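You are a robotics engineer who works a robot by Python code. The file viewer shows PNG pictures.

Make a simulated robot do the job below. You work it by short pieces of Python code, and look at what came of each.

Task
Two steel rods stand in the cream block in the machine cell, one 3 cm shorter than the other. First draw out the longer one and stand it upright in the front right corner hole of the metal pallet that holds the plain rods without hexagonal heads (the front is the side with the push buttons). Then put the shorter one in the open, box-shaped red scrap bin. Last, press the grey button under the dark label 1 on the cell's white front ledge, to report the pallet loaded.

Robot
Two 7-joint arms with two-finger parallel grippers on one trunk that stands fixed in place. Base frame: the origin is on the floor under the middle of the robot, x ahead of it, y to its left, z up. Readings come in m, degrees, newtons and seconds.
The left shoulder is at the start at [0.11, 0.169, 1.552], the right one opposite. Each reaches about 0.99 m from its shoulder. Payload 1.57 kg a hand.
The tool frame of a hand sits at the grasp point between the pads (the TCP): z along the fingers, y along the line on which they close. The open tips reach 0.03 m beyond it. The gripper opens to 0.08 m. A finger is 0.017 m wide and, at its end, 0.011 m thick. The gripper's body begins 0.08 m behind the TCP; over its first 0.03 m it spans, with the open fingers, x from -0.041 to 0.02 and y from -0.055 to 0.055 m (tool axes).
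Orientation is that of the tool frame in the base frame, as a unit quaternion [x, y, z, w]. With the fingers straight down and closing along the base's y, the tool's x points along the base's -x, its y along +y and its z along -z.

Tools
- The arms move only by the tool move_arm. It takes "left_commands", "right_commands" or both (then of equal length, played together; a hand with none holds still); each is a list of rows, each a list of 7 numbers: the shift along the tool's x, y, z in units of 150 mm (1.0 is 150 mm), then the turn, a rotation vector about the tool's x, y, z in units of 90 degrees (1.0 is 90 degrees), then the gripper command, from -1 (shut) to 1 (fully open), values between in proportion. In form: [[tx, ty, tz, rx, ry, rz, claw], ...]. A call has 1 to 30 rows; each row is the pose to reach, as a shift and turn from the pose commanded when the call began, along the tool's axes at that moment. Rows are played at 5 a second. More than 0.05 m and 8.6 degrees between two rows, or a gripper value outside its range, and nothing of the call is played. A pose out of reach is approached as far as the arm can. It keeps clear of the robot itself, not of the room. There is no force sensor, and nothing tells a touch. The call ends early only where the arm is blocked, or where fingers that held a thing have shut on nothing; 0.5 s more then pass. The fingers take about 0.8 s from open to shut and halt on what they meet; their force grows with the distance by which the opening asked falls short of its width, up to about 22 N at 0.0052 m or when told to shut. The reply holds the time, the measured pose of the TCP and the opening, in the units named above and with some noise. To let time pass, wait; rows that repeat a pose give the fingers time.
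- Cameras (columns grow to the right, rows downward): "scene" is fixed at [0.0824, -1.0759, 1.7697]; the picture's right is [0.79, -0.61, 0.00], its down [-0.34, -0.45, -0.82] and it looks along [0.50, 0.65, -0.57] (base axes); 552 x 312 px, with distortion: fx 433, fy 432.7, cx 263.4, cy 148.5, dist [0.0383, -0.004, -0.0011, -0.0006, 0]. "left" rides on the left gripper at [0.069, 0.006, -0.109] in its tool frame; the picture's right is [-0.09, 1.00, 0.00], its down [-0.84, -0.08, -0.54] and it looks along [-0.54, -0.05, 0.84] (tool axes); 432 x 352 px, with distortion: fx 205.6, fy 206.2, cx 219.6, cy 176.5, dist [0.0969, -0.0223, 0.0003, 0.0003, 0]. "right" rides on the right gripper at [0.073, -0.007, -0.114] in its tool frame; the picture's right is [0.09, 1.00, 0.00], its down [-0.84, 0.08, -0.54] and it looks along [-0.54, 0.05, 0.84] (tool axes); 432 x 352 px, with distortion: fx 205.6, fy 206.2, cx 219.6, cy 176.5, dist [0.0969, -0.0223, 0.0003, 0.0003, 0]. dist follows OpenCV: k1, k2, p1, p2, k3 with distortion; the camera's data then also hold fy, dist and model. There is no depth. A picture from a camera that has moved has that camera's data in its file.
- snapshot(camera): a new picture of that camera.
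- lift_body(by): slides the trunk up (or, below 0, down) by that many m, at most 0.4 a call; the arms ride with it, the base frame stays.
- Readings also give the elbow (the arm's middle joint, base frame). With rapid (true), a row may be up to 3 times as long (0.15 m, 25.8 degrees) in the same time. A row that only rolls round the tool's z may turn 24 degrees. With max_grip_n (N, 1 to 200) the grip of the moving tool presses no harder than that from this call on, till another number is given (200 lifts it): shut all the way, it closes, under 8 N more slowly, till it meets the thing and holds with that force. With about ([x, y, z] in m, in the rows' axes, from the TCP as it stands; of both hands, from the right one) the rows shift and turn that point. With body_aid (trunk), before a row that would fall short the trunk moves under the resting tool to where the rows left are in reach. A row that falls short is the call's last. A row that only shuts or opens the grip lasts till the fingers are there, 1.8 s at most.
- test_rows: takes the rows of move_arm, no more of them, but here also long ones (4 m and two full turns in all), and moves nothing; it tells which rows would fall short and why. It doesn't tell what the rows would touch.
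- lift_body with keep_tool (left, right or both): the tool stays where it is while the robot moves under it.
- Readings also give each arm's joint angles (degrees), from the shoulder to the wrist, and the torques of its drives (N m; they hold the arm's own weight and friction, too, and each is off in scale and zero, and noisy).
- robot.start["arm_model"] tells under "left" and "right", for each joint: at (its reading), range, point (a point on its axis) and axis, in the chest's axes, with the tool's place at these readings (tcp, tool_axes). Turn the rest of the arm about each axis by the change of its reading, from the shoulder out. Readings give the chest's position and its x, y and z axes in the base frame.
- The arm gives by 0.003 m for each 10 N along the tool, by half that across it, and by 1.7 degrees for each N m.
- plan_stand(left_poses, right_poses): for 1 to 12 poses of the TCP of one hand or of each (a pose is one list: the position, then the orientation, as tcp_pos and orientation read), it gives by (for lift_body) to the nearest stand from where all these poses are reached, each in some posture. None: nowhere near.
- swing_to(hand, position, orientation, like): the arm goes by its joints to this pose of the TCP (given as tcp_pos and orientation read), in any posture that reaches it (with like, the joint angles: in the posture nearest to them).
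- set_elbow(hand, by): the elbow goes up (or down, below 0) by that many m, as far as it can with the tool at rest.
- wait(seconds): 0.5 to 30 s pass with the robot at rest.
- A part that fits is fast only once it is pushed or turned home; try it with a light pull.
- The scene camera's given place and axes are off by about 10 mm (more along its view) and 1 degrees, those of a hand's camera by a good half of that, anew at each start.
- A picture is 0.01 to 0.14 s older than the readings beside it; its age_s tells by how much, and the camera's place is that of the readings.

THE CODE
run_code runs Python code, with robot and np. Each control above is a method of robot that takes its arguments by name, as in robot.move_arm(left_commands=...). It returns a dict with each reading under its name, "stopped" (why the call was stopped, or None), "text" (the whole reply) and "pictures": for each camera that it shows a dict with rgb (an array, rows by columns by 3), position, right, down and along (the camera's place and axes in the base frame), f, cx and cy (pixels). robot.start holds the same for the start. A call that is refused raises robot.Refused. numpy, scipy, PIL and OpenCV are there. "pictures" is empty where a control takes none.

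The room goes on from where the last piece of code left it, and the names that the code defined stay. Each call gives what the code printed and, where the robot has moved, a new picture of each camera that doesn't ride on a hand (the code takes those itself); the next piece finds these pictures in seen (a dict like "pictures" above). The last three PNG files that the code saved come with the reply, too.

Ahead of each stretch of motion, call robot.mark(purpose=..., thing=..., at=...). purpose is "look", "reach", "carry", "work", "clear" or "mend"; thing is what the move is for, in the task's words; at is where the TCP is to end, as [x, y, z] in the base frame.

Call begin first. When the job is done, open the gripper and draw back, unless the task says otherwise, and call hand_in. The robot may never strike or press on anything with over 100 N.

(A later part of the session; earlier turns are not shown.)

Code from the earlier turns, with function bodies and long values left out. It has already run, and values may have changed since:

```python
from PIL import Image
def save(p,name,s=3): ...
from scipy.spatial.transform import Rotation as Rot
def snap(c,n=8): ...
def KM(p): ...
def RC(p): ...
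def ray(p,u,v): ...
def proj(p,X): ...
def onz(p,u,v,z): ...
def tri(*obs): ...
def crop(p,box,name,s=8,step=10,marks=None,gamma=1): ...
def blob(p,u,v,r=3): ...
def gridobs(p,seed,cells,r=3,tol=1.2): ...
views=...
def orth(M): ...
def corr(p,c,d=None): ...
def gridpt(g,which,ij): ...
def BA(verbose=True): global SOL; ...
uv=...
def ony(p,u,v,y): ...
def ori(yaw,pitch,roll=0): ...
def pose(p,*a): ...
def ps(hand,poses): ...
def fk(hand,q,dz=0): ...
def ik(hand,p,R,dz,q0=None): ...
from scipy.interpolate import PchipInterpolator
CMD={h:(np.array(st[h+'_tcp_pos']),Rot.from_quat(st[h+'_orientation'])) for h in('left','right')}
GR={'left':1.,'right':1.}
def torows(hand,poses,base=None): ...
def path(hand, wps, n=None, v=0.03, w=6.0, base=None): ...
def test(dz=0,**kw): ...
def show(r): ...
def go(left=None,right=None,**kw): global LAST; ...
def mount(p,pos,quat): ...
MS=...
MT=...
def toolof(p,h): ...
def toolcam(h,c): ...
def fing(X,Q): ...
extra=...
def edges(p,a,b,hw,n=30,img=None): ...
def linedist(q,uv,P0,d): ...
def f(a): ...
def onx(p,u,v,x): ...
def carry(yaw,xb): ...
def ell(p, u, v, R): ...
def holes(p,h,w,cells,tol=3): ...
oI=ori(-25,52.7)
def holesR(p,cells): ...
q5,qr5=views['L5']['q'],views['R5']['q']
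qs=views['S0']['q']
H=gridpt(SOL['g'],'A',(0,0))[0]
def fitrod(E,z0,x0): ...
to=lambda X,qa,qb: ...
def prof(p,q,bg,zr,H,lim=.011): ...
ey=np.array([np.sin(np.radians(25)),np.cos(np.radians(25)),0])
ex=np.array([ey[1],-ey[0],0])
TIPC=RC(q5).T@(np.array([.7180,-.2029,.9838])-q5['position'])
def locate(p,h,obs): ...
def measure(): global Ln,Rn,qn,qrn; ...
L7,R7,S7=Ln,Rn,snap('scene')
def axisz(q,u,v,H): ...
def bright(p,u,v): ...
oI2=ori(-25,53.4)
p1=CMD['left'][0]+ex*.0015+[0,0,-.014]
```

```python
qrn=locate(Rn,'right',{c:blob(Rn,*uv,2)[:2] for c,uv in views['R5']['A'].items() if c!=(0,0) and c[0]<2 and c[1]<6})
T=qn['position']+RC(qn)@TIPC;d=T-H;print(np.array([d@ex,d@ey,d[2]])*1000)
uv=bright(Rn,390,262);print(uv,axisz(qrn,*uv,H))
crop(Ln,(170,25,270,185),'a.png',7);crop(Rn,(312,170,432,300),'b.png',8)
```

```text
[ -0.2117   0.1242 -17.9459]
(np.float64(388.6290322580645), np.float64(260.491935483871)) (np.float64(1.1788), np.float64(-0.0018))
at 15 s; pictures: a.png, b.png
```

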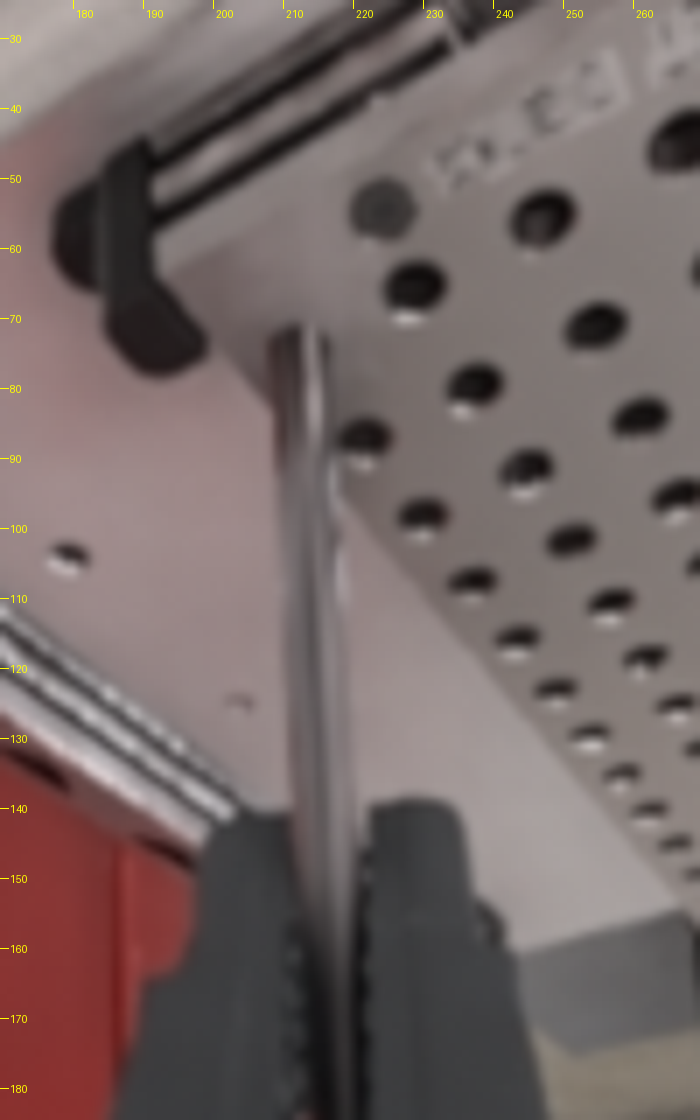

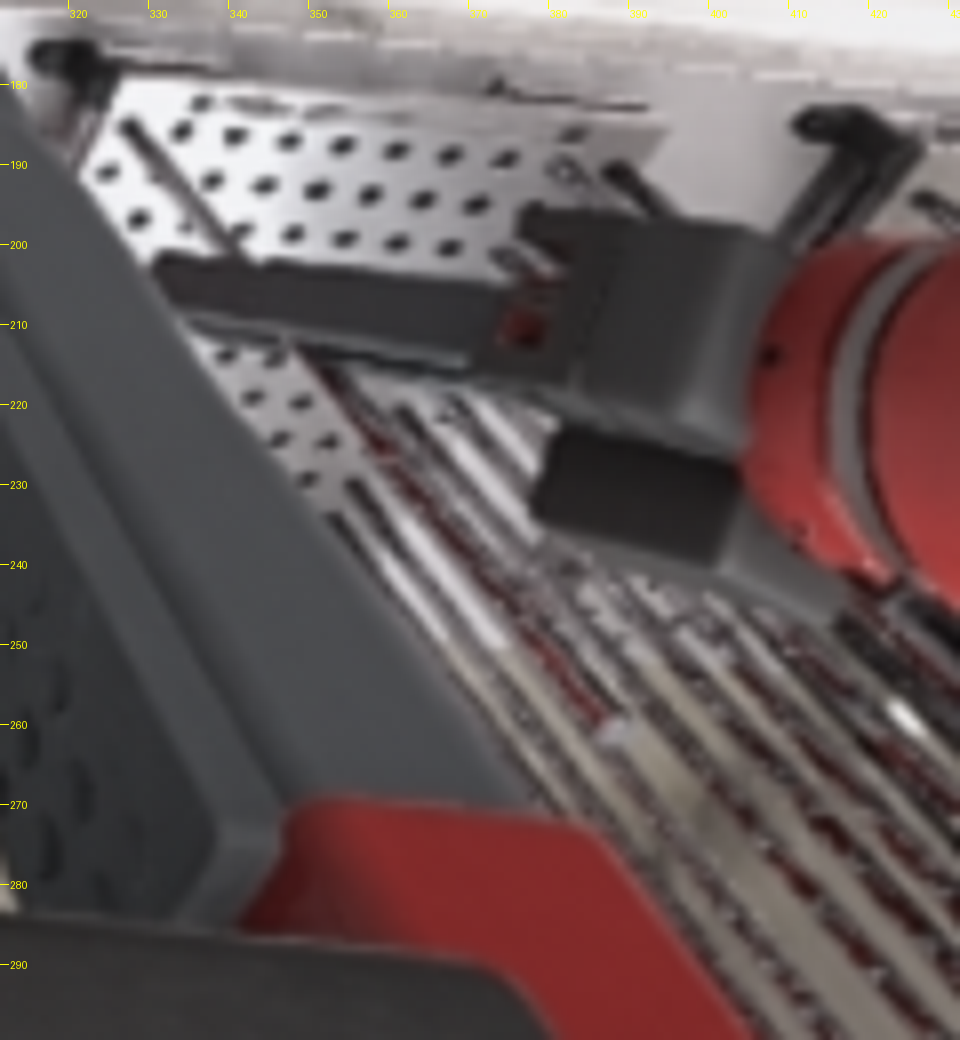

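```python
ql,qr=views['L0']['q'],views['R0']['q']
print('lip right',tri((qs,294,184.5),(qr,241.3,186.3)),'frt',tri((qs,296,170),(qr,237.5,202.5),(q5,21,219)))
print('floor',tri((qs,320,152),(qr,271.5,240.5)),'blt',tri((qs,322.3,117.7),(ql,97,229.5)),'brt',tri((qs,359,139),(ql,27,235.8)))
print('label',tri((qs,290.6,192.5),(qr,244.3,177.3),(q5,45.5,141.5)),'lip left',tri((q5,110,139),(ql,23,116)),onx(q5,75,152,.691))
p0=CMD['left'][0]
for end,oe in((([.52,.33,1.05]),ori(15,70)),([.52,.36,1.08],ori(20,65)),([.54,.33,1.05],ori(10,60)),([.5,.40,1.1],ori(25,60))):
    pl=path('left',[(p0-ex*.05+[0,0,.008],oI2,-.2),([.60,-.06,1.06],ori(-15,58),0),(end,oe,0)],v=.04)
    print(end,len(pl),test(left=pl)[:200])
og=ori(0,40);ob=ori(0,55,180)
for z in(1.11,1.13): print(z,[ps('right',[pose([.83,.11,z],y,t)]) for y in(0,5) for t in(35,40,45)])
print('bin',[ps('right',[pose([.765,-.363,1.015],0,t,180)]) for t in(45,50,55,60)])
print('btn',[ps('right',[pose([.645,-.505,.885],y,t,180),pose([.60,-.505,.90],y,t,180)]) for y in(0,-15) for t in(0,15,30,45)])
```

```text
lip right (array([ 0.6959, -0.4256,  1.0436]), [0.0004, 0.0004]) frt (array([ 0.6959, -0.4347,  1.097 ]), [0.0025, 0.0023, 0.0013])
floor (array([ 0.9261, -0.2936,  0.9752]), [0.0002, 0.0002]) blt (array([ 0.9284, -0.2888,  1.0979]), [0.0002, 0.0002]) brt (array([ 0.9283, -0.4354,  1.0969]), [0.0008, 0.0008])
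label (array([ 0.6942, -0.4159,  1.0104]), [0.0005, 0.001, 0.0006]) lip left (array([ 0.7058, -0.3375,  1.0318]), [0.0134, 0.0134]) [ 0.691  -0.3427  1.0459]
[0.52, 0.33, 1.05] 17 every row is in reach
[0.52, 0.36, 1.08] 18 every row is in reach
[0.54, 0.33, 1.05] 17 every row is in reach
[0.5, 0.4, 1.1] 19 left hand would fall short: row 12, 13, 14, 15, 16, 17, 18, 19 (row 12: joint 3, 4 at its end (1 is at the shoulder); short by 0.007 m and 1.0 degrees; another posture of the arm reaches the last pose
1.11 [-0.3, -0.3, -0.2, -0.2, -0.3, -0.2]
1.13 [-0.2, -0.2, -0.2, -0.2, -0.2, -0.2]
bin [-0.1, -0.1, -0.2, -0.2]
btn [-0.3, -0.2, -0.2, -0.2, -0.3, -0.2, -0.2, -0.2]
at 15 s; pictures: scene
```

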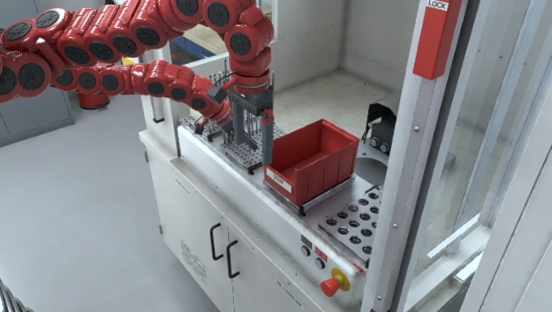

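```python
GR['left']=-.15
pl=[(p0+[0,0,.001],oI2,-.15)]*2+path('left',[(p0-ex*.05+[0,0,.008],oI2,0),([.60,-.06,1.06],ori(-15,58),.5),([.52,.34,1.06],ori(17,68),1)],v=.04)
t=test(left=pl);print(len(pl),t)
if 'every row' in t:
    robot.mark(purpose='clear',thing='longer steel rod, now standing in the pallet',at=[.52,.34,1.06])
    r=go(left=[(p0,oI2,-.15)])
    if r['left_grip_width']>.025:
        r=go(left=pl[2:])
        R9=snap('right');S9=snap('scene');L9=snap('left')
        crop(R9,(312,170,432,330),'a.png',6);crop(S9,(170,45,300,185),'b.png',7);crop(L9,(0,0,432,352),'c.png',2,20)
```

```text
19 every row is in reach
left err [-0.0004 -0.0005 -0.0017] [-0.28  0.01  0.09]
stopped None; clock 16.1; left_tcp_pos [0.7164, -0.2018, 1.056]; left_orientation [0.204, 0.927, -0.07, 0.307]; left_grip_width 0.0337; left_joint angles [-2.0, 20.9, -21.2, 5.9, -28.7, -19.0, 18.3]; left_joint torques [0.79, 13.79, -2.66, 4.3, -0.2, 0.37, -0.19]; left_elbow [0.4246, -0.0151, 1.2744]; right_tcp_pos [0.5193, -0.488, 1.2861]; right_orientation [0.001, 1.0, 0.001, 0.0]; right_grip_width 0.08; right_joint angles [-19.8, 37.7, 35.3, 5.5, -24.7, -39.3, -61.4]; right_joint torques [-0.06, 7.2, -3.65, 2.83, 0.03, 0.0, -0.07]; right_elbow [0.4232, -0.3192, 1.5076]; left joints allow a turn about the tool's z of [210.0, -160.0]; trunk travel left (down, up) [-0.866, 0.024]; chest position [0.0048, -0.0019, 1.4665]; 
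left err [ 0.0001  0.0017 -0.0028] [-0.01  0.2  -0.23]
stopped None; clock 20.6; left_tcp_pos [0.5201, 0.3417, 1.0572]; left_orientation [-0.143, 0.971, 0.028, 0.187]; left_grip_width 0.0778; left_joint angles [27.1, 5.7, -28.8, 33.0, -58.6, -36.6, -44.9]; left_joint torques [0.55, 9.39, -1.22, 1.22, 0.48, 0.03, -0.16]; left_elbow [0.3462, 0.1496, 1.2306]; right_tcp_pos [0.519, -0.4889, 1.2866]; right_orientation [0.001, 1.0, 0.001, 0.0]; right_grip_width 0.08; right_joint angles [-19.6, 37.7, 35.2, 5.5, -24.6, -39.2, -61.2]; right_joint torques [0.01, 7.35, -3.77, 2.95, 0.03, 0.06, -0.13]; right_elbow [0.4238, -0.3191, 1.5096]; left joints allow a turn about the tool's z of [130.0, -220.0]; trunk travel left (down, up) [-0.866, 0.024]; chest position [0.0042, 0.0009, 1.4673];
at 21 s; pictures: scene, a.png, b.png, c.png
```

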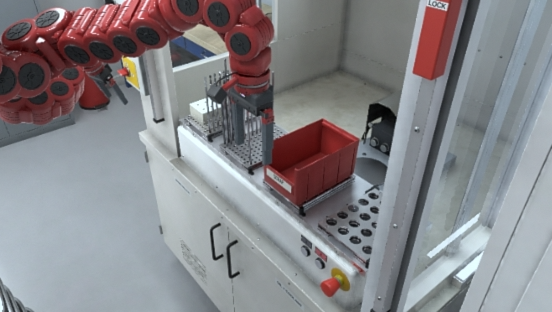

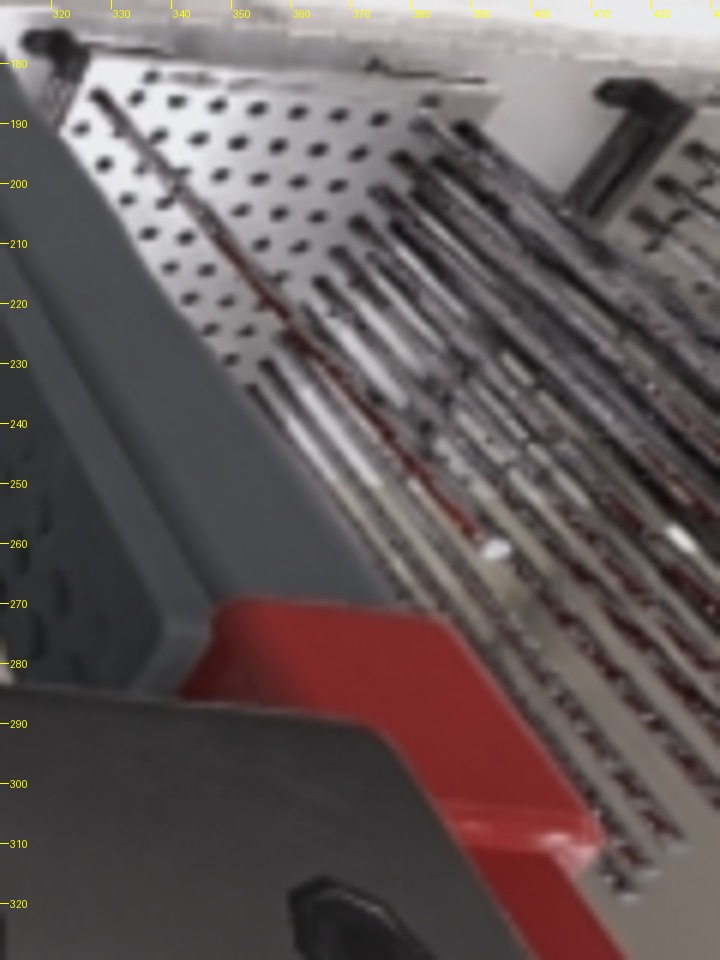

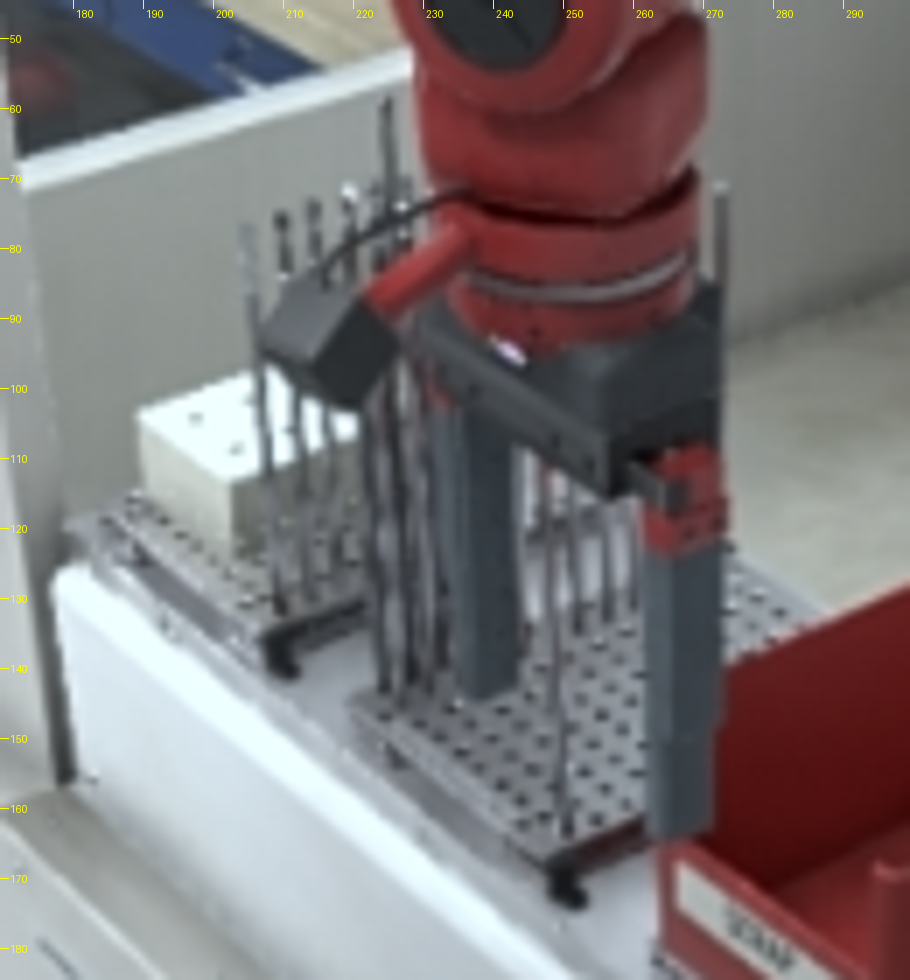

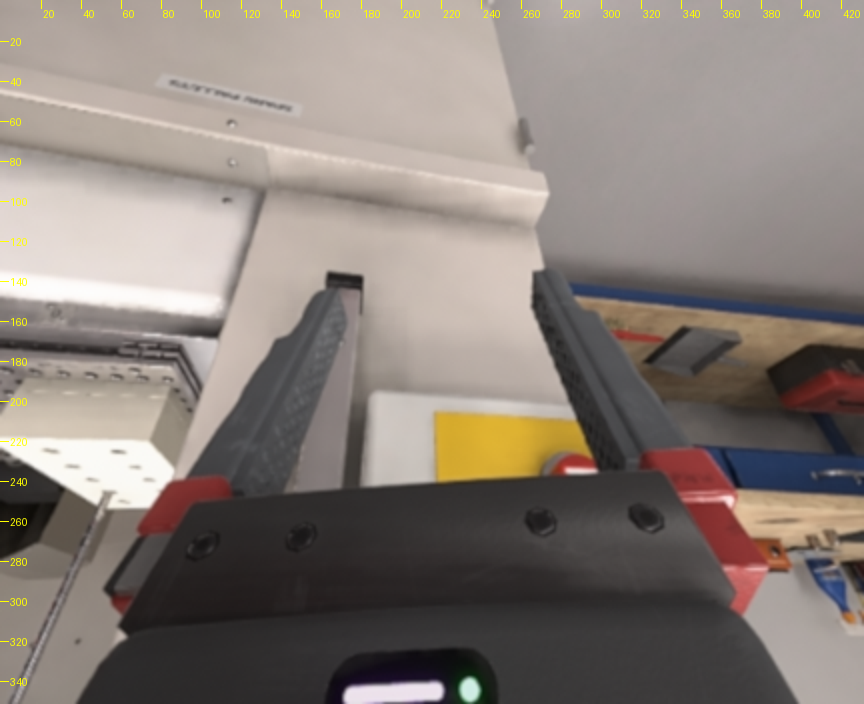

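```python
q9=corr(L9,SOL['left'])
print('switch',tri((qs,121,72),(q9,287,232)))
print('rod2 base',onz(q9,54,246.5,1.019),proj(q9,[[.841,.1105,1.019],[.841,.1105,1.12],[.873,.1105,1.019],SOL['h00']]),axisz(qs,224.6,58.5,np.array([.841,.1105])))
crop(L9,(0,200,90,352),'a.png',7,marks=proj(q9,[[.841,.1105,z] for z in(1.019,1.07,1.12)]+[SOL['h00']]))
CMD['right']=(np.array(r['right_tcp_pos']),Rot.from_quat(r['right_orientation']))
og=ori(2,42)
for zt in(1.25,1.3,1.35):
  for mid in(([.66,-.30,1.28],ori(5,72),.6),([.70,-.32,1.28],ori(0,68),.6)):
    pl=path('right',[mid,([.795,.109,zt],og,0)],v=.04);print(zt,len(pl),test(right=pl)[:170])
pl=path('right',[mid,([.795,.109,1.27],og,0)],v=.04)
for dz in(-.1,-.15,-.2,-.25):
    print(dz,test(right=pl+[([.795,.109,1.16-dz],og,0),([.83,.11,1.13-dz],og,0),([.845,.11,1.11-dz],og,0),([.83,.11,1.19-dz],og,0),([.82,.1,1.27-dz],ori(2,42,45),0)])[:200])
```

```text
switch (array([0.5952, 0.4306, 1.08  ]), [0.0053, 0.0053])
rod2 base [0.8468 0.1093 1.019 ] [[ 53.4173 245.5178]
 [ 21.7311 316.4964]
 [ 60.6539 250.6114]
 [ 23.8438 225.1882]] (np.float64(1.1799), np.float64(0.0057))
1.25 19 right hand would fall short: row 3, 4, 5, 6, 7, 8, 9, 10, 11, 12, 13, 14, 15, 16, 17, 18, 19 (row 3: joint 2, 3, 6 at its end (1 is at the shoulder); short by 0.036 m and
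1.25 20 every row is in reach
1.3 19 right hand would fall short: row 3, 4, 5, 6, 7, 8, 9, 10, 11, 12, 13, 14, 15, 16, 17, 18, 19 (row 3: joint 2, 3, 6 at its end (1 is at the shoulder); short by 0.039 m and
1.3 20 every row is in reach
1.35 19 right hand would fall short: row 3, 4, 5, 6, 7, 8, 9, 10, 11, 12, 13, 14, 15, 16, 17, 18, 19 (row 3: joint 2, 3, 6 at its end (1 is at the shoulder); short by 0.039 m and
1.35 20 every row is in reach
-0.1 every row is in reach
-0.15 every row is in reach
-0.2 right hand would fall short: row 25 (row 25: joint 2 at its end (1 is at the shoulder); short by 0.029 m and 16.0 degrees; no clear posture reaches the last pose from here; it does with the tool turne
-0.25 right hand would fall short: row 24, 25 (row 24: joint 2 at its end (1 is at the shoulder); short by 0.021 m and 0.0 degrees; no clear posture reaches the last pose from here; it does with the tool tu
at 21 s; pictures: scene, a.png
```

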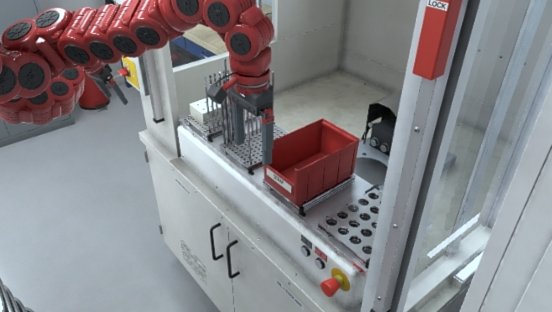

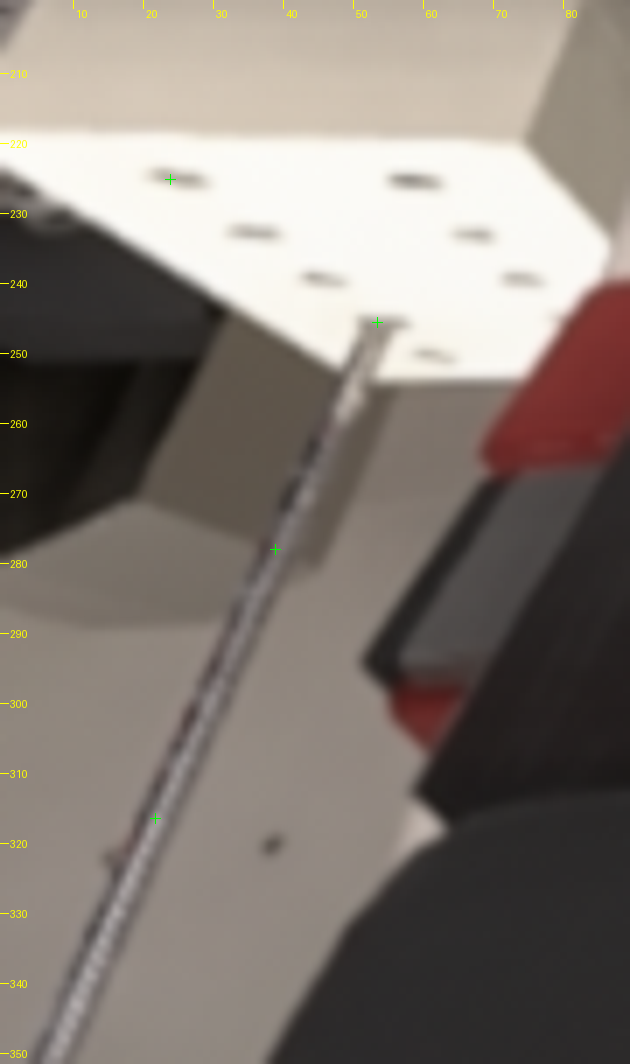

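```python
def path2(w0,wps,v=.03,w=6.,n=None):
    # each: x,y,z,yaw,pitch,roll,grip
    A=np.array([w0]+wps,float);Rs=[ori(*a[3:6]) for a in A]
    d=np.maximum(np.linalg.norm(np.diff(A[:,:3],axis=0),axis=1)/v,[np.degrees((a.inv()*b).magnitude())/w for a,b in zip(Rs,Rs[1:])]);s=np.r_[0,np.cumsum(np.maximum(d,1e-3))]
    if n is None:n=min(30,int(np.ceil(s[-1]))+2)
    k=np.arange(n)+.5;sp=np.minimum(1,np.minimum(k,n-k)/2.);t=np.minimum(np.cumsum(sp)/sp.sum()*s[-1],s[-1])
    return [(a[:3],ori(*a[3:6]),float(np.clip(a[6],-1,1))) for a in PchipInterpolator(s,A)(t)]
def box(x,y,z,st=.008): return np.stack(np.meshgrid(*[np.linspace(a,b,max(2,int((b-a)/st)+1)) for a,b in(x,y,z)]),-1).reshape(-1,3)
def cyl(r,z0,z1): return np.array([[r*np.cos(a),r*np.sin(a),z] for a in np.linspace(0,6.28,30) for z in np.arange(z0,z1,.01)])
from scipy.spatial import cKDTree
def vrod(x,y,z0,z1): return np.array([[x,y,z] for z in np.arange(z0,z1+.001,.004)])
OB={'hex':np.vstack([vrod(.718+.0172*i,.031,.97,1.182) for i in range(7)]),'plain':np.vstack([vrod(.718+.0172*i,y,.97,1.18) for i in range(12) for y in(-.058,-.074)]),'rod1':vrod(.717,-.2,.97,1.18),
 'post':np.vstack([box((.67,.72),(.215,.23),(.8,1.8)),box((.63,.67),(.26,.3),(.9,1.8))]),'block':box((.724,.893),(.085,.175),(1.018,1.019)),
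 'bin':np.vstack([box((.69,.93),(-.3,-.289),(.97,1.098),.004),box((.69,.93),(-.436,-.425),(.97,1.098),.004),box((.689,.697),(-.436,-.289),(.97,1.046),.004),box((.92,.93),(-.436,-.289),(.97,1.098),.004)]),'floor':box((.69,.93),(-.436,-.289),(.975,.976),.004),
 'ledge':np.vstack([box((.675,.69),(-.68,.2),(.78,.95)),box((.63,.675),(-.7,.4),(.77,.78))]),'estop':box((.62,.67),(-.65,-.605),(.86,.9)),'rpost':box((.61,.72),(-.75,-.7),(.9,1.8))}
KT={k:cKDTree(v) for k,v in OB.items()}
def clear(pl,rod=None,lim=.035):
    best={}
    for i,(p,R,g) in enumerate(pl):
        w=(g+1)*.02
        parts={'fing':np.vstack([box((-.0085,.0085),(w,w+.013),(-.08,.03)),box((-.0085,.0085),(-w-.013,-w),(-.08,.03))]),'body':box((-.041,.02),(-.055,.055),(-.125,-.08)),'cam':box((.052,.105),(-.031,.017),(-.155,-.1)),'wrist':np.vstack([cyl(.045,-.17,-.125),cyl(.06,-.26,-.17)])}
        if rod is not None: parts['rod']=rod
        for a,P_ in parts.items():
            W=R.apply(P_)+p
            for b,t in KT.items():
                d=t.query(W,distance_upper_bound=lim)[0].min()
                if d<best.get((a,b),(lim,))[0]:best[(a,b)]=(round(float(d),3),i)
    return best
W0=[*CMD['right'][0],0,90,0,1];dz=-.13
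Wp=[.795,.109,1.16,2,42,0,0];Wg=[.836,.1095,1.122,2,42,0,-1]
trav=path2(W0,[[.70,-.32,1.28,0,68,0,.6],[.795,.109,1.16-dz,2,42,0,0]],v=.04);print(len(trav),test(right=trav),clear(trav))
rodT=og.inv().apply(vrod(.843,.1097,.985,1.18)-Wg[:3])
print('appr',clear(path2([.795,.109,1.29,2,42,0,0],[Wp,Wg[:6]+[0]])))
cw=[[.836,.1095,1.175,2,42,0,-1],[.83,.095,1.235,2,42,35,-1],[.82,.04,1.28,2,42,75,-1],[.80,-.10,1.28,1,44,115,-1],[.785,-.27,1.25,0,48,155,-1],[.775,-.358,1.19,0,52,178,-1],[.775,-.362,1.12,0,53,180,-1]]
car=path2(cw[0],cw[1:],v=.04,w=7.5);print(len(car),clear(car,rodT))
wp=lambda a,dz:(np.array(a[:3])-[0,0,dz],ori(*a[3:6]),a[6])
Wb=[.775,-.362,1.015,0,53,180,-1]
print('bin',clear([wp(Wb,0)],rodT),ori(*Wb[3:6]).apply(rodT[[0,-1]])+Wb[:3])
tail=[Wb,[.74,-.362,1.09,0,50,180,-1],[.65,-.38,1.10,-10,45,180,-1],[.61,-.45,1.0,-10,35,180,-1],[.61,-.5,.90,-10,25,180,-1],[.645,-.5,.885,-10,25,180,-1]]
for dz in(-.1,-.13,-.16):
    print(dz,test(right=[trav[i] for i in(2,4,6,8,11,15,-1)]+[wp(a,dz) for a in [Wp,Wg]+cw+tail])[:260])
```

```text
20 every row is in reach {}
appr {('body', 'hex'): (0.02, 8)}
28 {('rod', 'block'): (0.023, 0), ('rod', 'bin'): (0.01, 27)}
bin {('fing', 'floor'): (0.01, 0), ('body', 'bin'): (0.007, 0), ('wrist', 'bin'): (0.024, 0), ('rod', 'bin'): (0.009, 0), ('rod', 'floor'): (0.02, 0)} [[ 0.9109 -0.362   0.9961]
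 [ 0.7196 -0.362   1.0128]]
-0.1 right hand would fall short: row 19, 20, 21, 22 (row 19: the arm can't take that pose from this posture; short by 0.062 m and 240.0 degrees; another posture of the arm reaches the last pose; with body_aid the robot looks for a place from which the rows are in 
-0.13 right hand would fall short: row 19, 21, 22 (row 19: the arm can't take that pose from this posture; short by 0.061 m and 241.0 degrees; another posture of the arm reaches the last pose; with body_aid the robot looks for a place from which the rows are in reac
-0.16 right hand would fall short: row 19, 21, 22 (row 19: the arm can't take that pose from this posture; short by 0.063 m and 245.0 degrees; another posture of the arm reaches the last pose; with body_aid the robot looks for a place from which the rows are in reac
at 21 s; pictures: scene
```

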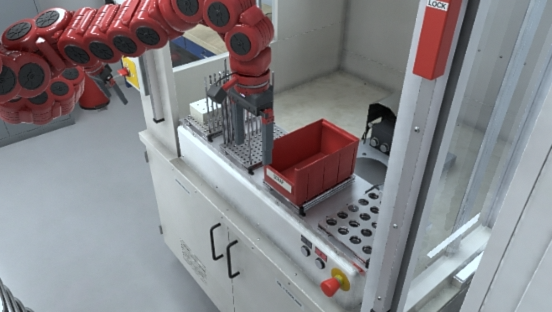

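```python
def torows(hand,poses,base=None):
    p0,R0=base or CMD[hand];out=[];prev=np.zeros(3)
    for p,R,g in poses:
        v=(R0.inv()*R).as_rotvec();n=np.linalg.norm(v)
        if n>1:
            v2=v*(1-2*np.pi/n)
            if np.linalg.norm(v2-prev)<np.linalg.norm(v-prev): v=v2
        prev=v;out.append([float(x) for x in np.r_[R0.inv().apply(np.array(p)-p0)/.15,v/(np.pi/2),g]])
    return out
for dz in(-.1,-.13,-.16):
    print(dz,test(right=[trav[i] for i in(2,4,6,8,11,15,-1)]+[wp(a,dz) for a in [Wp,Wg]+cw+tail])[:260])
```

```text
-0.1 every row is in reach
-0.13 right hand would fall short: row 19 (row 19: joint 6, 7 at its end (1 is at the shoulder); short by 0.009 m and 1.0 degrees; another posture of the arm reaches the last pose; with body_aid the robot looks for a place from which the rows are in reach)
-0.16 right hand would fall short: row 19, 20, 21, 22 (row 19: joint 3, 7 at its end (1 is at the shoulder); short by 0.076 m and 11.0 degrees; another posture of the arm reaches the last pose; with body_aid the robot looks for a place from which the rows are in rea
at 21 s; pictures: scene
```

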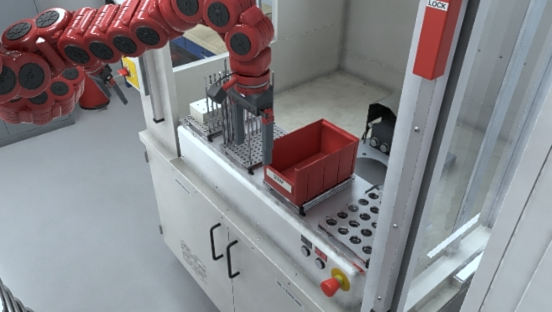

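```python
trav=path2(W0,[[.70,-.32,1.28,0,68,0,.6],[.795,.109,1.27,2,42,0,0]],v=.04);t=test(right=trav);print(len(trav),t,clear(trav))
if 'every row' in t:
    robot.mark(purpose='reach',thing='shorter steel rod in the cream block',at=[.836,.11,1.122])
    r=go(right=trav)
    R10=snap('right');S10=snap('scene');MS['right'].append(mount(R10,r['right_tcp_pos'],r['right_orientation']))
    q=corr(R10,SOL['right'])
    crop(R10,(0,0,432,352),'a.png',3,20,marks=proj(q,[[.841,.1105,1.019],[.843,.109,1.18]]));crop(S10,(130,20,310,185),'b.png',6)
```

```text
20 every row is in reach {}
right err [-0.0016 -0.0015 -0.0019] [0.09 0.2  0.05]
stopped None; clock 25.9; left_tcp_pos [0.5211, 0.3428, 1.0578]; left_orientation [-0.143, 0.971, 0.028, 0.187]; left_grip_width 0.0778; left_joint angles [27.1, 5.7, -29.0, 33.1, -59.1, -36.5, -45.2]; left_joint torques [0.47, 9.46, -1.06, 1.08, 0.56, 0.02, -0.21]; left_elbow [0.3513, 0.15, 1.2278]; right_tcp_pos [0.7934, 0.1075, 1.2681]; right_orientation [-0.016, 0.914, 0.008, 0.405]; right_grip_width 0.039; right_joint angles [-53.4, 24.2, 18.0, 12.4, -5.2, -26.5, 19.7]; right_joint torques [0.34, 14.15, 2.34, 3.26, -0.29, 0.68, -0.12]; right_elbow [0.4384, 0.0313, 1.3606]; right joints allow a turn about the tool's z of [150.0, -190.0]; trunk travel left (down, up) [-0.866, 0.024]; chest position [0.0035, 0.0012, 1.4672];
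at 26 s; pictures: scene, a.png, b.png
```

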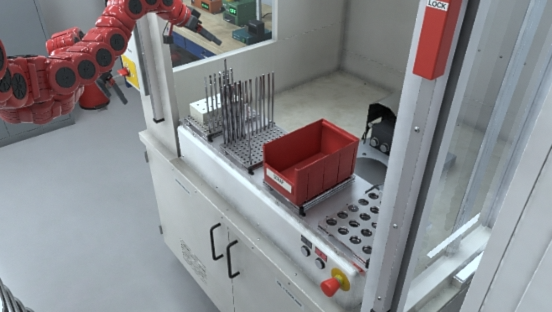

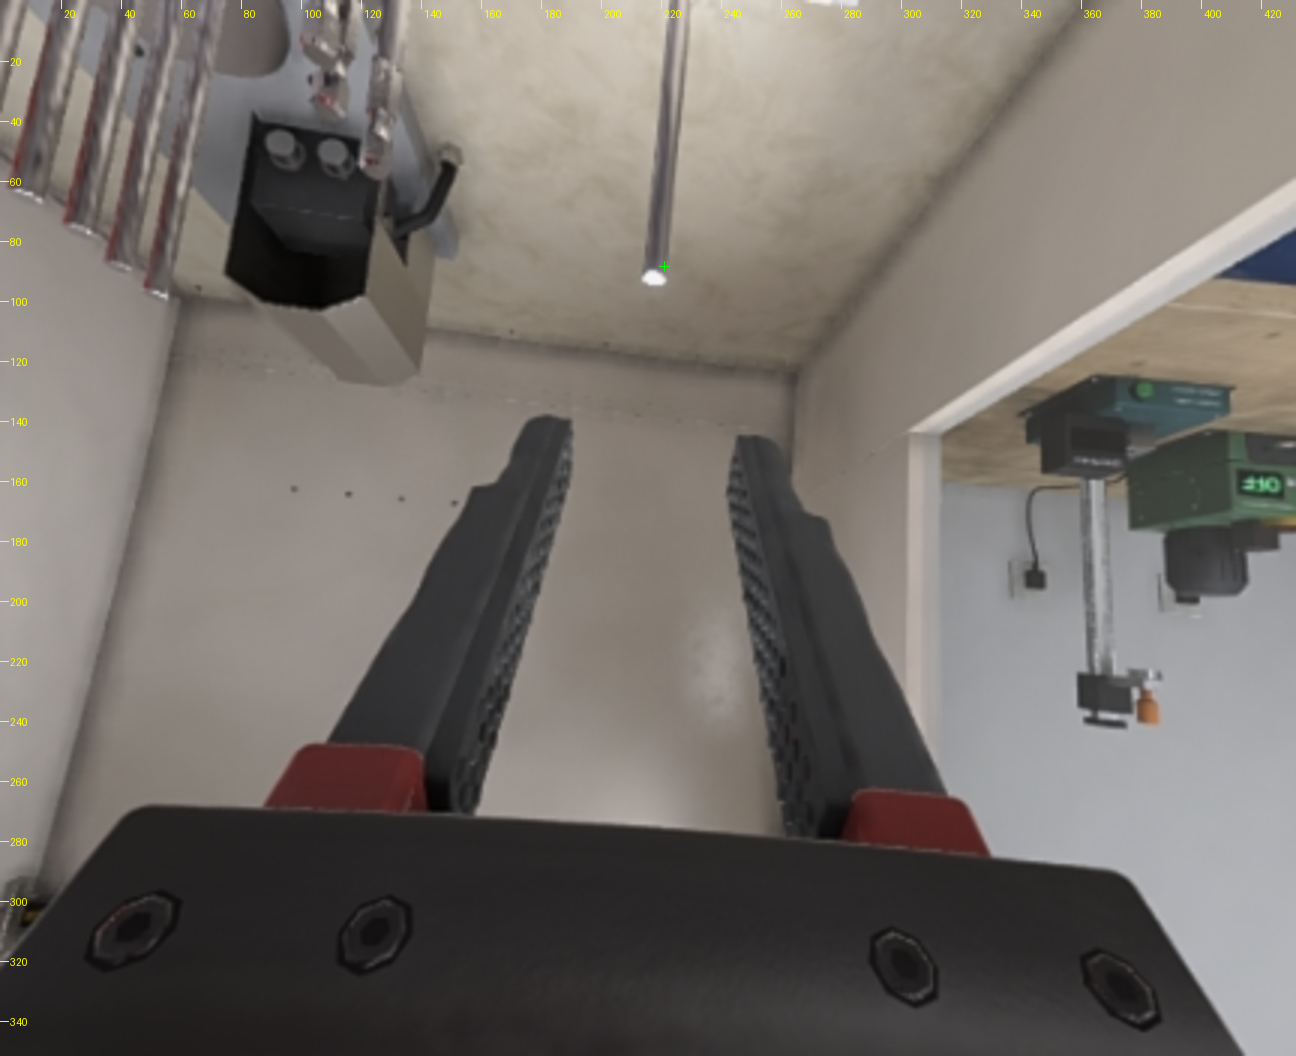

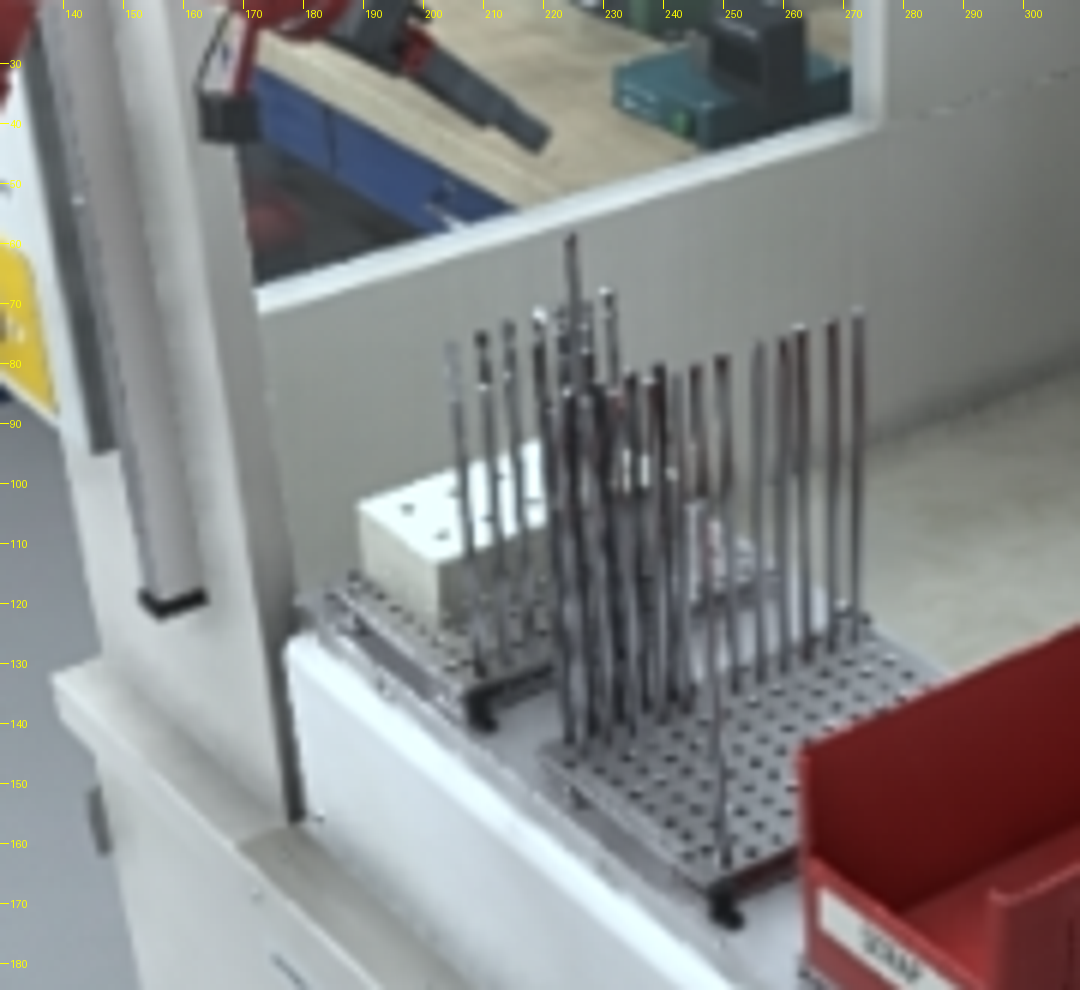

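```python
r=robot.lift_body(by=-.11);show(r);rR11=r
for h in CMD: CMD[h]=(CMD[h][0]+[0,0,-.11],CMD[h][1])
R11=snap('right');S11=snap('scene');L11=snap('left');MS['right'].append(mount(R11,r['right_tcp_pos'],r['right_orientation']))
print([m[0] for m in MS['right']],[m[0] for m in MS['left']])
q=corr(R11,SOL['right'])
crop(R11,(0,0,432,352),'a.png',3,20,marks=proj(q,[[.841,.1105,1.019],[.843,.109,1.18],SOL['h21']]));crop(R11,(150,0,300,160),'b.png',7)
```

```text
stopped None; clock 27.9; left_tcp_pos [0.519, 0.3422, 0.9477]; left_orientation [-0.143, 0.971, 0.028, 0.187]; left_grip_width 0.0778; left_joint angles [27.2, 5.7, -29.2, 33.1, -59.5, -36.4, -45.4]; left_joint torques [1.02, 10.27, -1.29, 1.52, 0.63, 0.14, -0.09]; left_elbow [0.3497, 0.1434, 1.1237]; right_tcp_pos [0.7926, 0.1084, 1.159]; right_orientation [-0.018, 0.914, 0.009, 0.406]; right_grip_width 0.039; right_joint angles [-55.3, 24.4, 19.3, 11.9, -4.5, -26.1, 19.3]; right_joint torques [0.08, 14.22, 2.09, 3.87, -0.39, 0.57, -0.06]; right_elbow [0.44, 0.0339, 1.2483]; trunk travel left (down, up) [-0.756, 0.134]; chest position [0.0033, 0.0013, 1.3569]; 
[array([ 0.0733, -0.0077, -0.1158]), array([ 0.0732, -0.0076, -0.1159]), array([ 0.0725, -0.0055, -0.1143]), array([ 0.0721, -0.0067, -0.1144])] [array([ 0.0702,  0.006 , -0.1085]), array([ 0.0687,  0.0051, -0.1089]), array([ 0.0694,  0.0073, -0.1095]), array([ 0.0694,  0.0036, -0.1087]), array([ 0.0685,  0.0069, -0.1088]), array([ 0.0688,  0.007 , -0.1084])]
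at 28 s; pictures: scene, a.png, b.png
```

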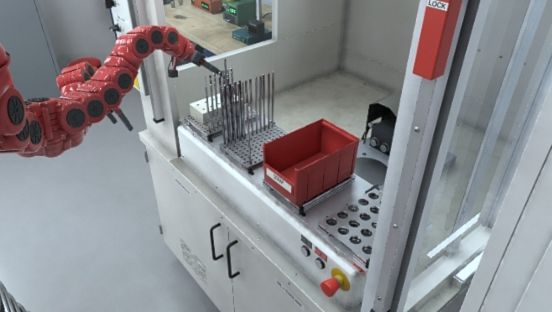

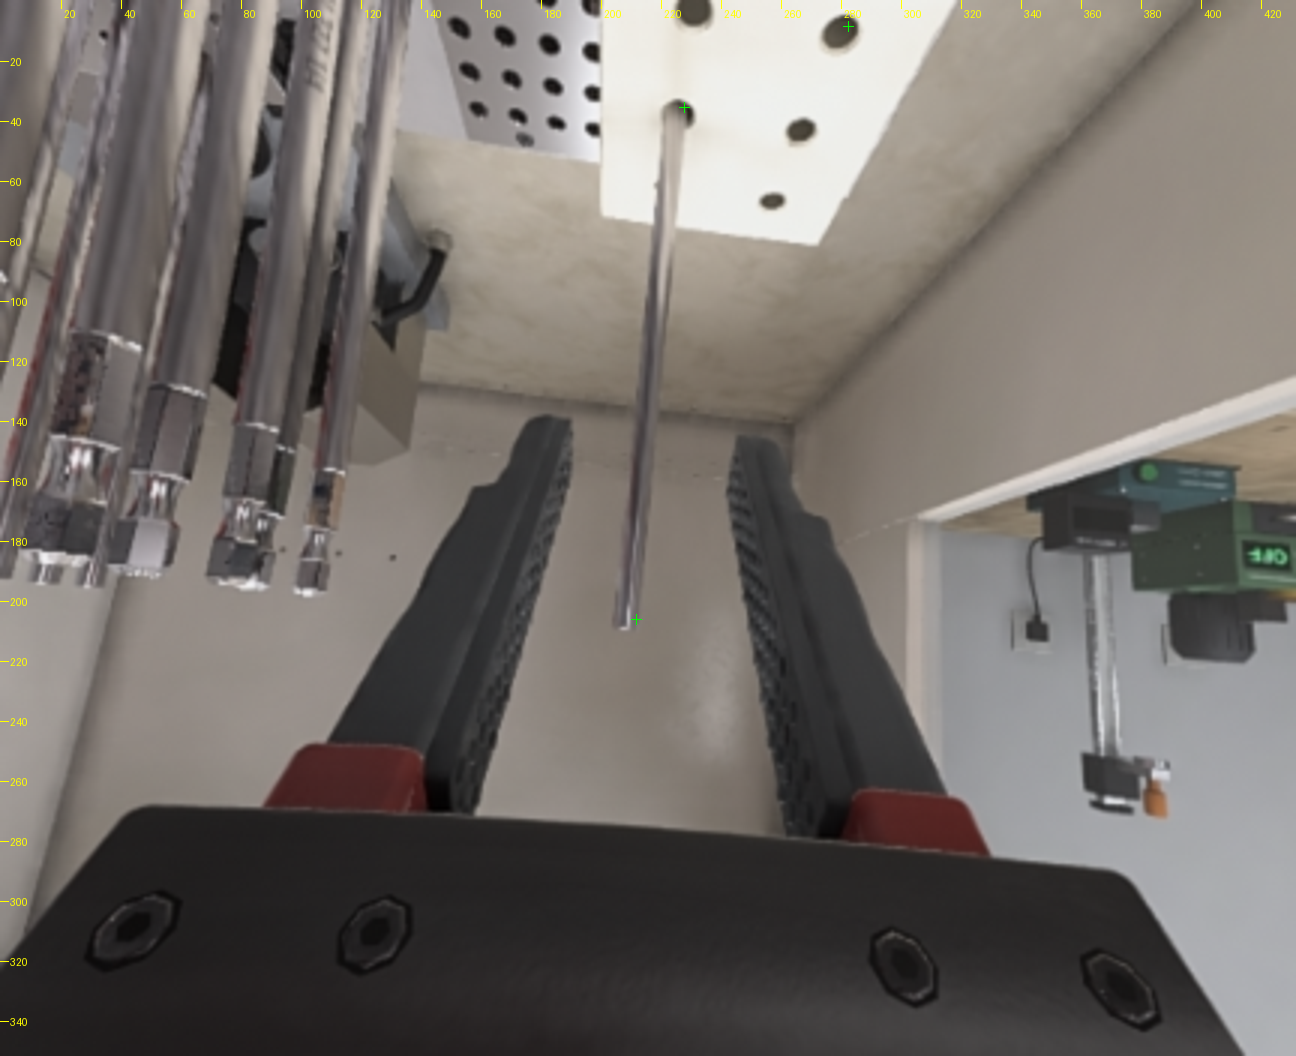

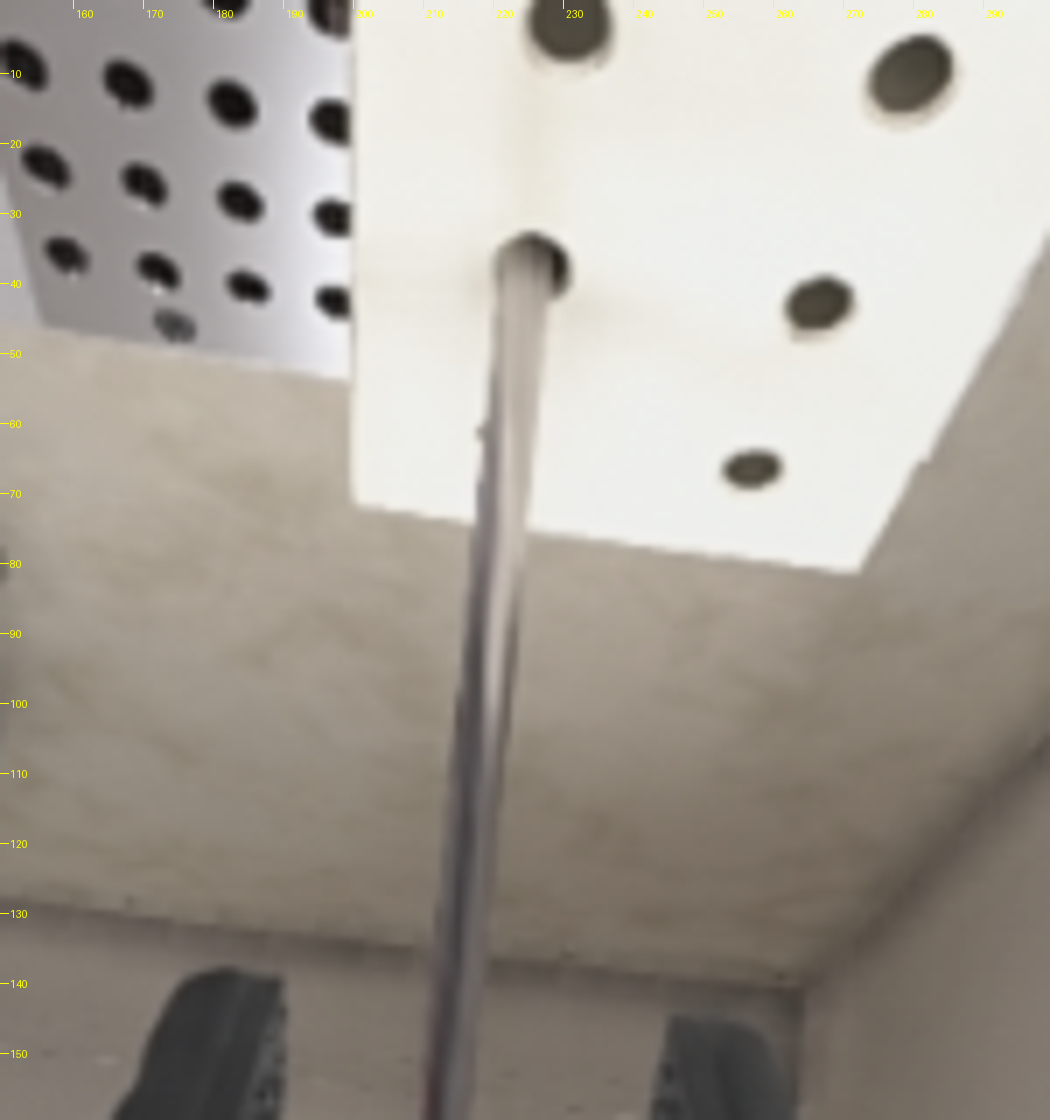

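```python
MT['right']=(np.array([.0728,-.0069,-.1144]),orth(sum(m[1] for m in MS['right'])))
views['R11']=dict(p=R11,cam='right',A={},B={c:ell(R11,*uv,6)[0] for c,uv in{(9,1):(167.7,11.6),(9,2):(182.7,14.4),(10,0):(156,23.2),(10,1):(170,26),(10,2):(183.8,28.3),(11,0):(159,36),(11,1):(172,38.4),(11,2):(185,40.6)}.items()},pts={'h21':(279.4,10.4),'h31':(266.4,43),'h41':(256.8,66.6),'r2t':(207,209.3)})
views['R10']=dict(p=R10,cam='right',A={},B={},pts={'r2t':(217.5,92)})
views['S0']['pts']['r2t']=(224.6,58.8)
views['L4']['pts'].update(h31=(247,102.6),h41=(245.8,116.8))
for nm,ob in dict(lip={'S0':(294,184.5),'R0':(241.3,186.3)},floor={'S0':(320,152),'R0':(271.5,240.5)},blt={'S0':(322.3,117.7),'L0':(97,229.5)},brt={'S0':(359,139),'L0':(27,235.8)},label={'S0':(290.6,192.5),'R0':(244.3,177.3),'L5':(45.5,141.5)}).items():
    for k,v in ob.items(): views[k]['pts'][nm]=v
views['S0']['pts'].update(btn1=(303.8,250.8),btn2=(318,263.3))
def fingR(X,Q):
    q=toolcam('right',X['right']);a=X['ftL']
    P_=[[a[0],s*(w+a[1]),a[2]] for w in(.0195,.04) for s in(-1,1)]
    o=np.array([(189.8,139.3),(245,144.4),(162,136),(273,147.7)])
    S_=[[X[k][0],s*X[k][1],X[k][2]] for k in('sc1','sc2') for s in(-1,1)]
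    return np.r_[((proj(q,P_)-o)/.5).ravel(),((proj(q,S_)-[(124.5,311),(301,322),(44,310),(373,329.5)])/1.).ravel()]
extra=extra[:1]+[dict(f=fingR)]
BA(False)
for k in('scene','left','right','g','h00','h31','r2t','lip','floor','blt','brt','label','btn1','btn2','dR11','dR10'):print(k,SOL[k])
q=views['R11']['q'];print(onz(q,224.4,39,SOL['h00'][2]),onx(q,214.5,147,SOL['r2t'][0]-.001))
print(toolof(corr(R11,np.zeros(6),SOL['dR11']),'right')[0],CMD['right'][0])
```

```text
scene [ 0.0049 -0.0025  0.0085 -0.0016  0.0062  0.0112]
left [ 0.002   0.0044 -0.0212 -0.0169 -0.0009  0.0034]
right [ 0.0029  0.0033  0.0041  0.0067 -0.0029 -0.0113]
g [ 0.7178 -0.2018  0.0017  0.9727  0.0172  0.016   0.7174  0.0306  0.0015]
h00 [0.7446 0.1104 1.0203]
h31 [0.8427 0.1505 1.0181]
r2t [0.8444 0.1069 1.1828]
lip [ 0.6959 -0.4248  1.0437]
floor [ 0.9262 -0.2929  0.9756]
blt [ 0.9279 -0.2886  1.0985]
brt [ 0.9279 -0.4353  1.0977]
label [ 0.6941 -0.4155  1.0111]
btn1 [ 0.6692 -0.5033  0.8782]
btn2 [ 0.6692 -0.5578  0.8783]
dR11 [-0.0002  0.0003 -0.0001  0.      0.0006  0.0014]
dR10 [-0.     -0.0001 -0.     -0.0003  0.0001 -0.0004]
[0.8427 0.1093 1.0203] [0.8434 0.1086 1.127 ]
[0.7929 0.1086 1.1594] [0.795 0.109 1.16 ]
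at 28 s; pictures: none, as the robot has not moved
```

```python
GR['right']=0
pl=path('right',[([.837,.1088,1.122],og,-.5)],n=5);pl+=[pl[-1],(pl[-1][0],og,-1)]
t=test(right=pl);print(t,clear(pl))
if 'every row' in t:
    r=go(right=pl)
    R12=snap('right');S12=snap('scene')
    crop(R12,(0,0,432,352),'a.png',3,20);crop(S12,(150,20,290,150),'b.png',7)
    rodT=og.inv().apply(vrod(.8434,.1088,.986,1.182)-r['right_tcp_pos'])
    cw=[[.837,.1088,1.122,2,42,0,-1],[.837,.1088,1.15,2,42,0,-1],[.837,.1088,1.18,2,42,0,-1],[.83,.095,1.235,2,42,35,-1],[.82,.04,1.275,2,42,75,-1],[.80,-.10,1.275,1,44,115,-1],[.785,-.27,1.25,0,48,155,-1],[.772,-.358,1.19,0,52,178,-1],[.77,-.362,1.14,0,54,180,-1]]
    car=path2(cw[2],cw[3:],v=.04,w=7.5);print(len(car),clear(car,rodT),test(right=[wp(cw[2],0)]+car+[wp([.772,-.362,1.015,0,55,180,-1],0)]))
```

```text
every row is in reach {('body', 'hex'): (0.02, 6)}
right err [-0.0038  0.0001  0.    ] [-0.12  0.31 -0.04]
stopped None; clock 29.8; left_tcp_pos [0.5205, 0.343, 0.9477]; left_orientation [-0.143, 0.971, 0.027, 0.187]; left_grip_width 0.0778; left_joint angles [27.3, 5.8, -29.3, 33.0, -59.4, -36.4, -45.4]; left_joint torques [0.71, 9.02, -1.31, 1.43, 0.55, 0.11, -0.14]; left_elbow [0.3526, 0.1449, 1.1226]; right_tcp_pos [0.8332, 0.1089, 1.122]; right_orientation [-0.016, 0.914, 0.006, 0.404]; right_grip_width 0.0066; right_joint angles [-49.9, 29.0, 15.3, 3.3, -14.3, -18.4, 21.2]; right_joint torques [0.34, 14.81, 1.46, 3.52, -0.37, 0.27, -0.18]; right_elbow [0.4587, 0.0438, 1.2777]; right joints allow a turn about the tool's z of [150.0, -220.0]; trunk travel left (down, up) [-0.756, 0.134]; chest position [0.0036, 0.0016, 1.3568]; 
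28 {('rod', 'block'): (0.029, 0), ('rod', 'bin'): (0.024, 27)} every row is in reach
at 30 s; pictures: scene, a.png, b.png
```

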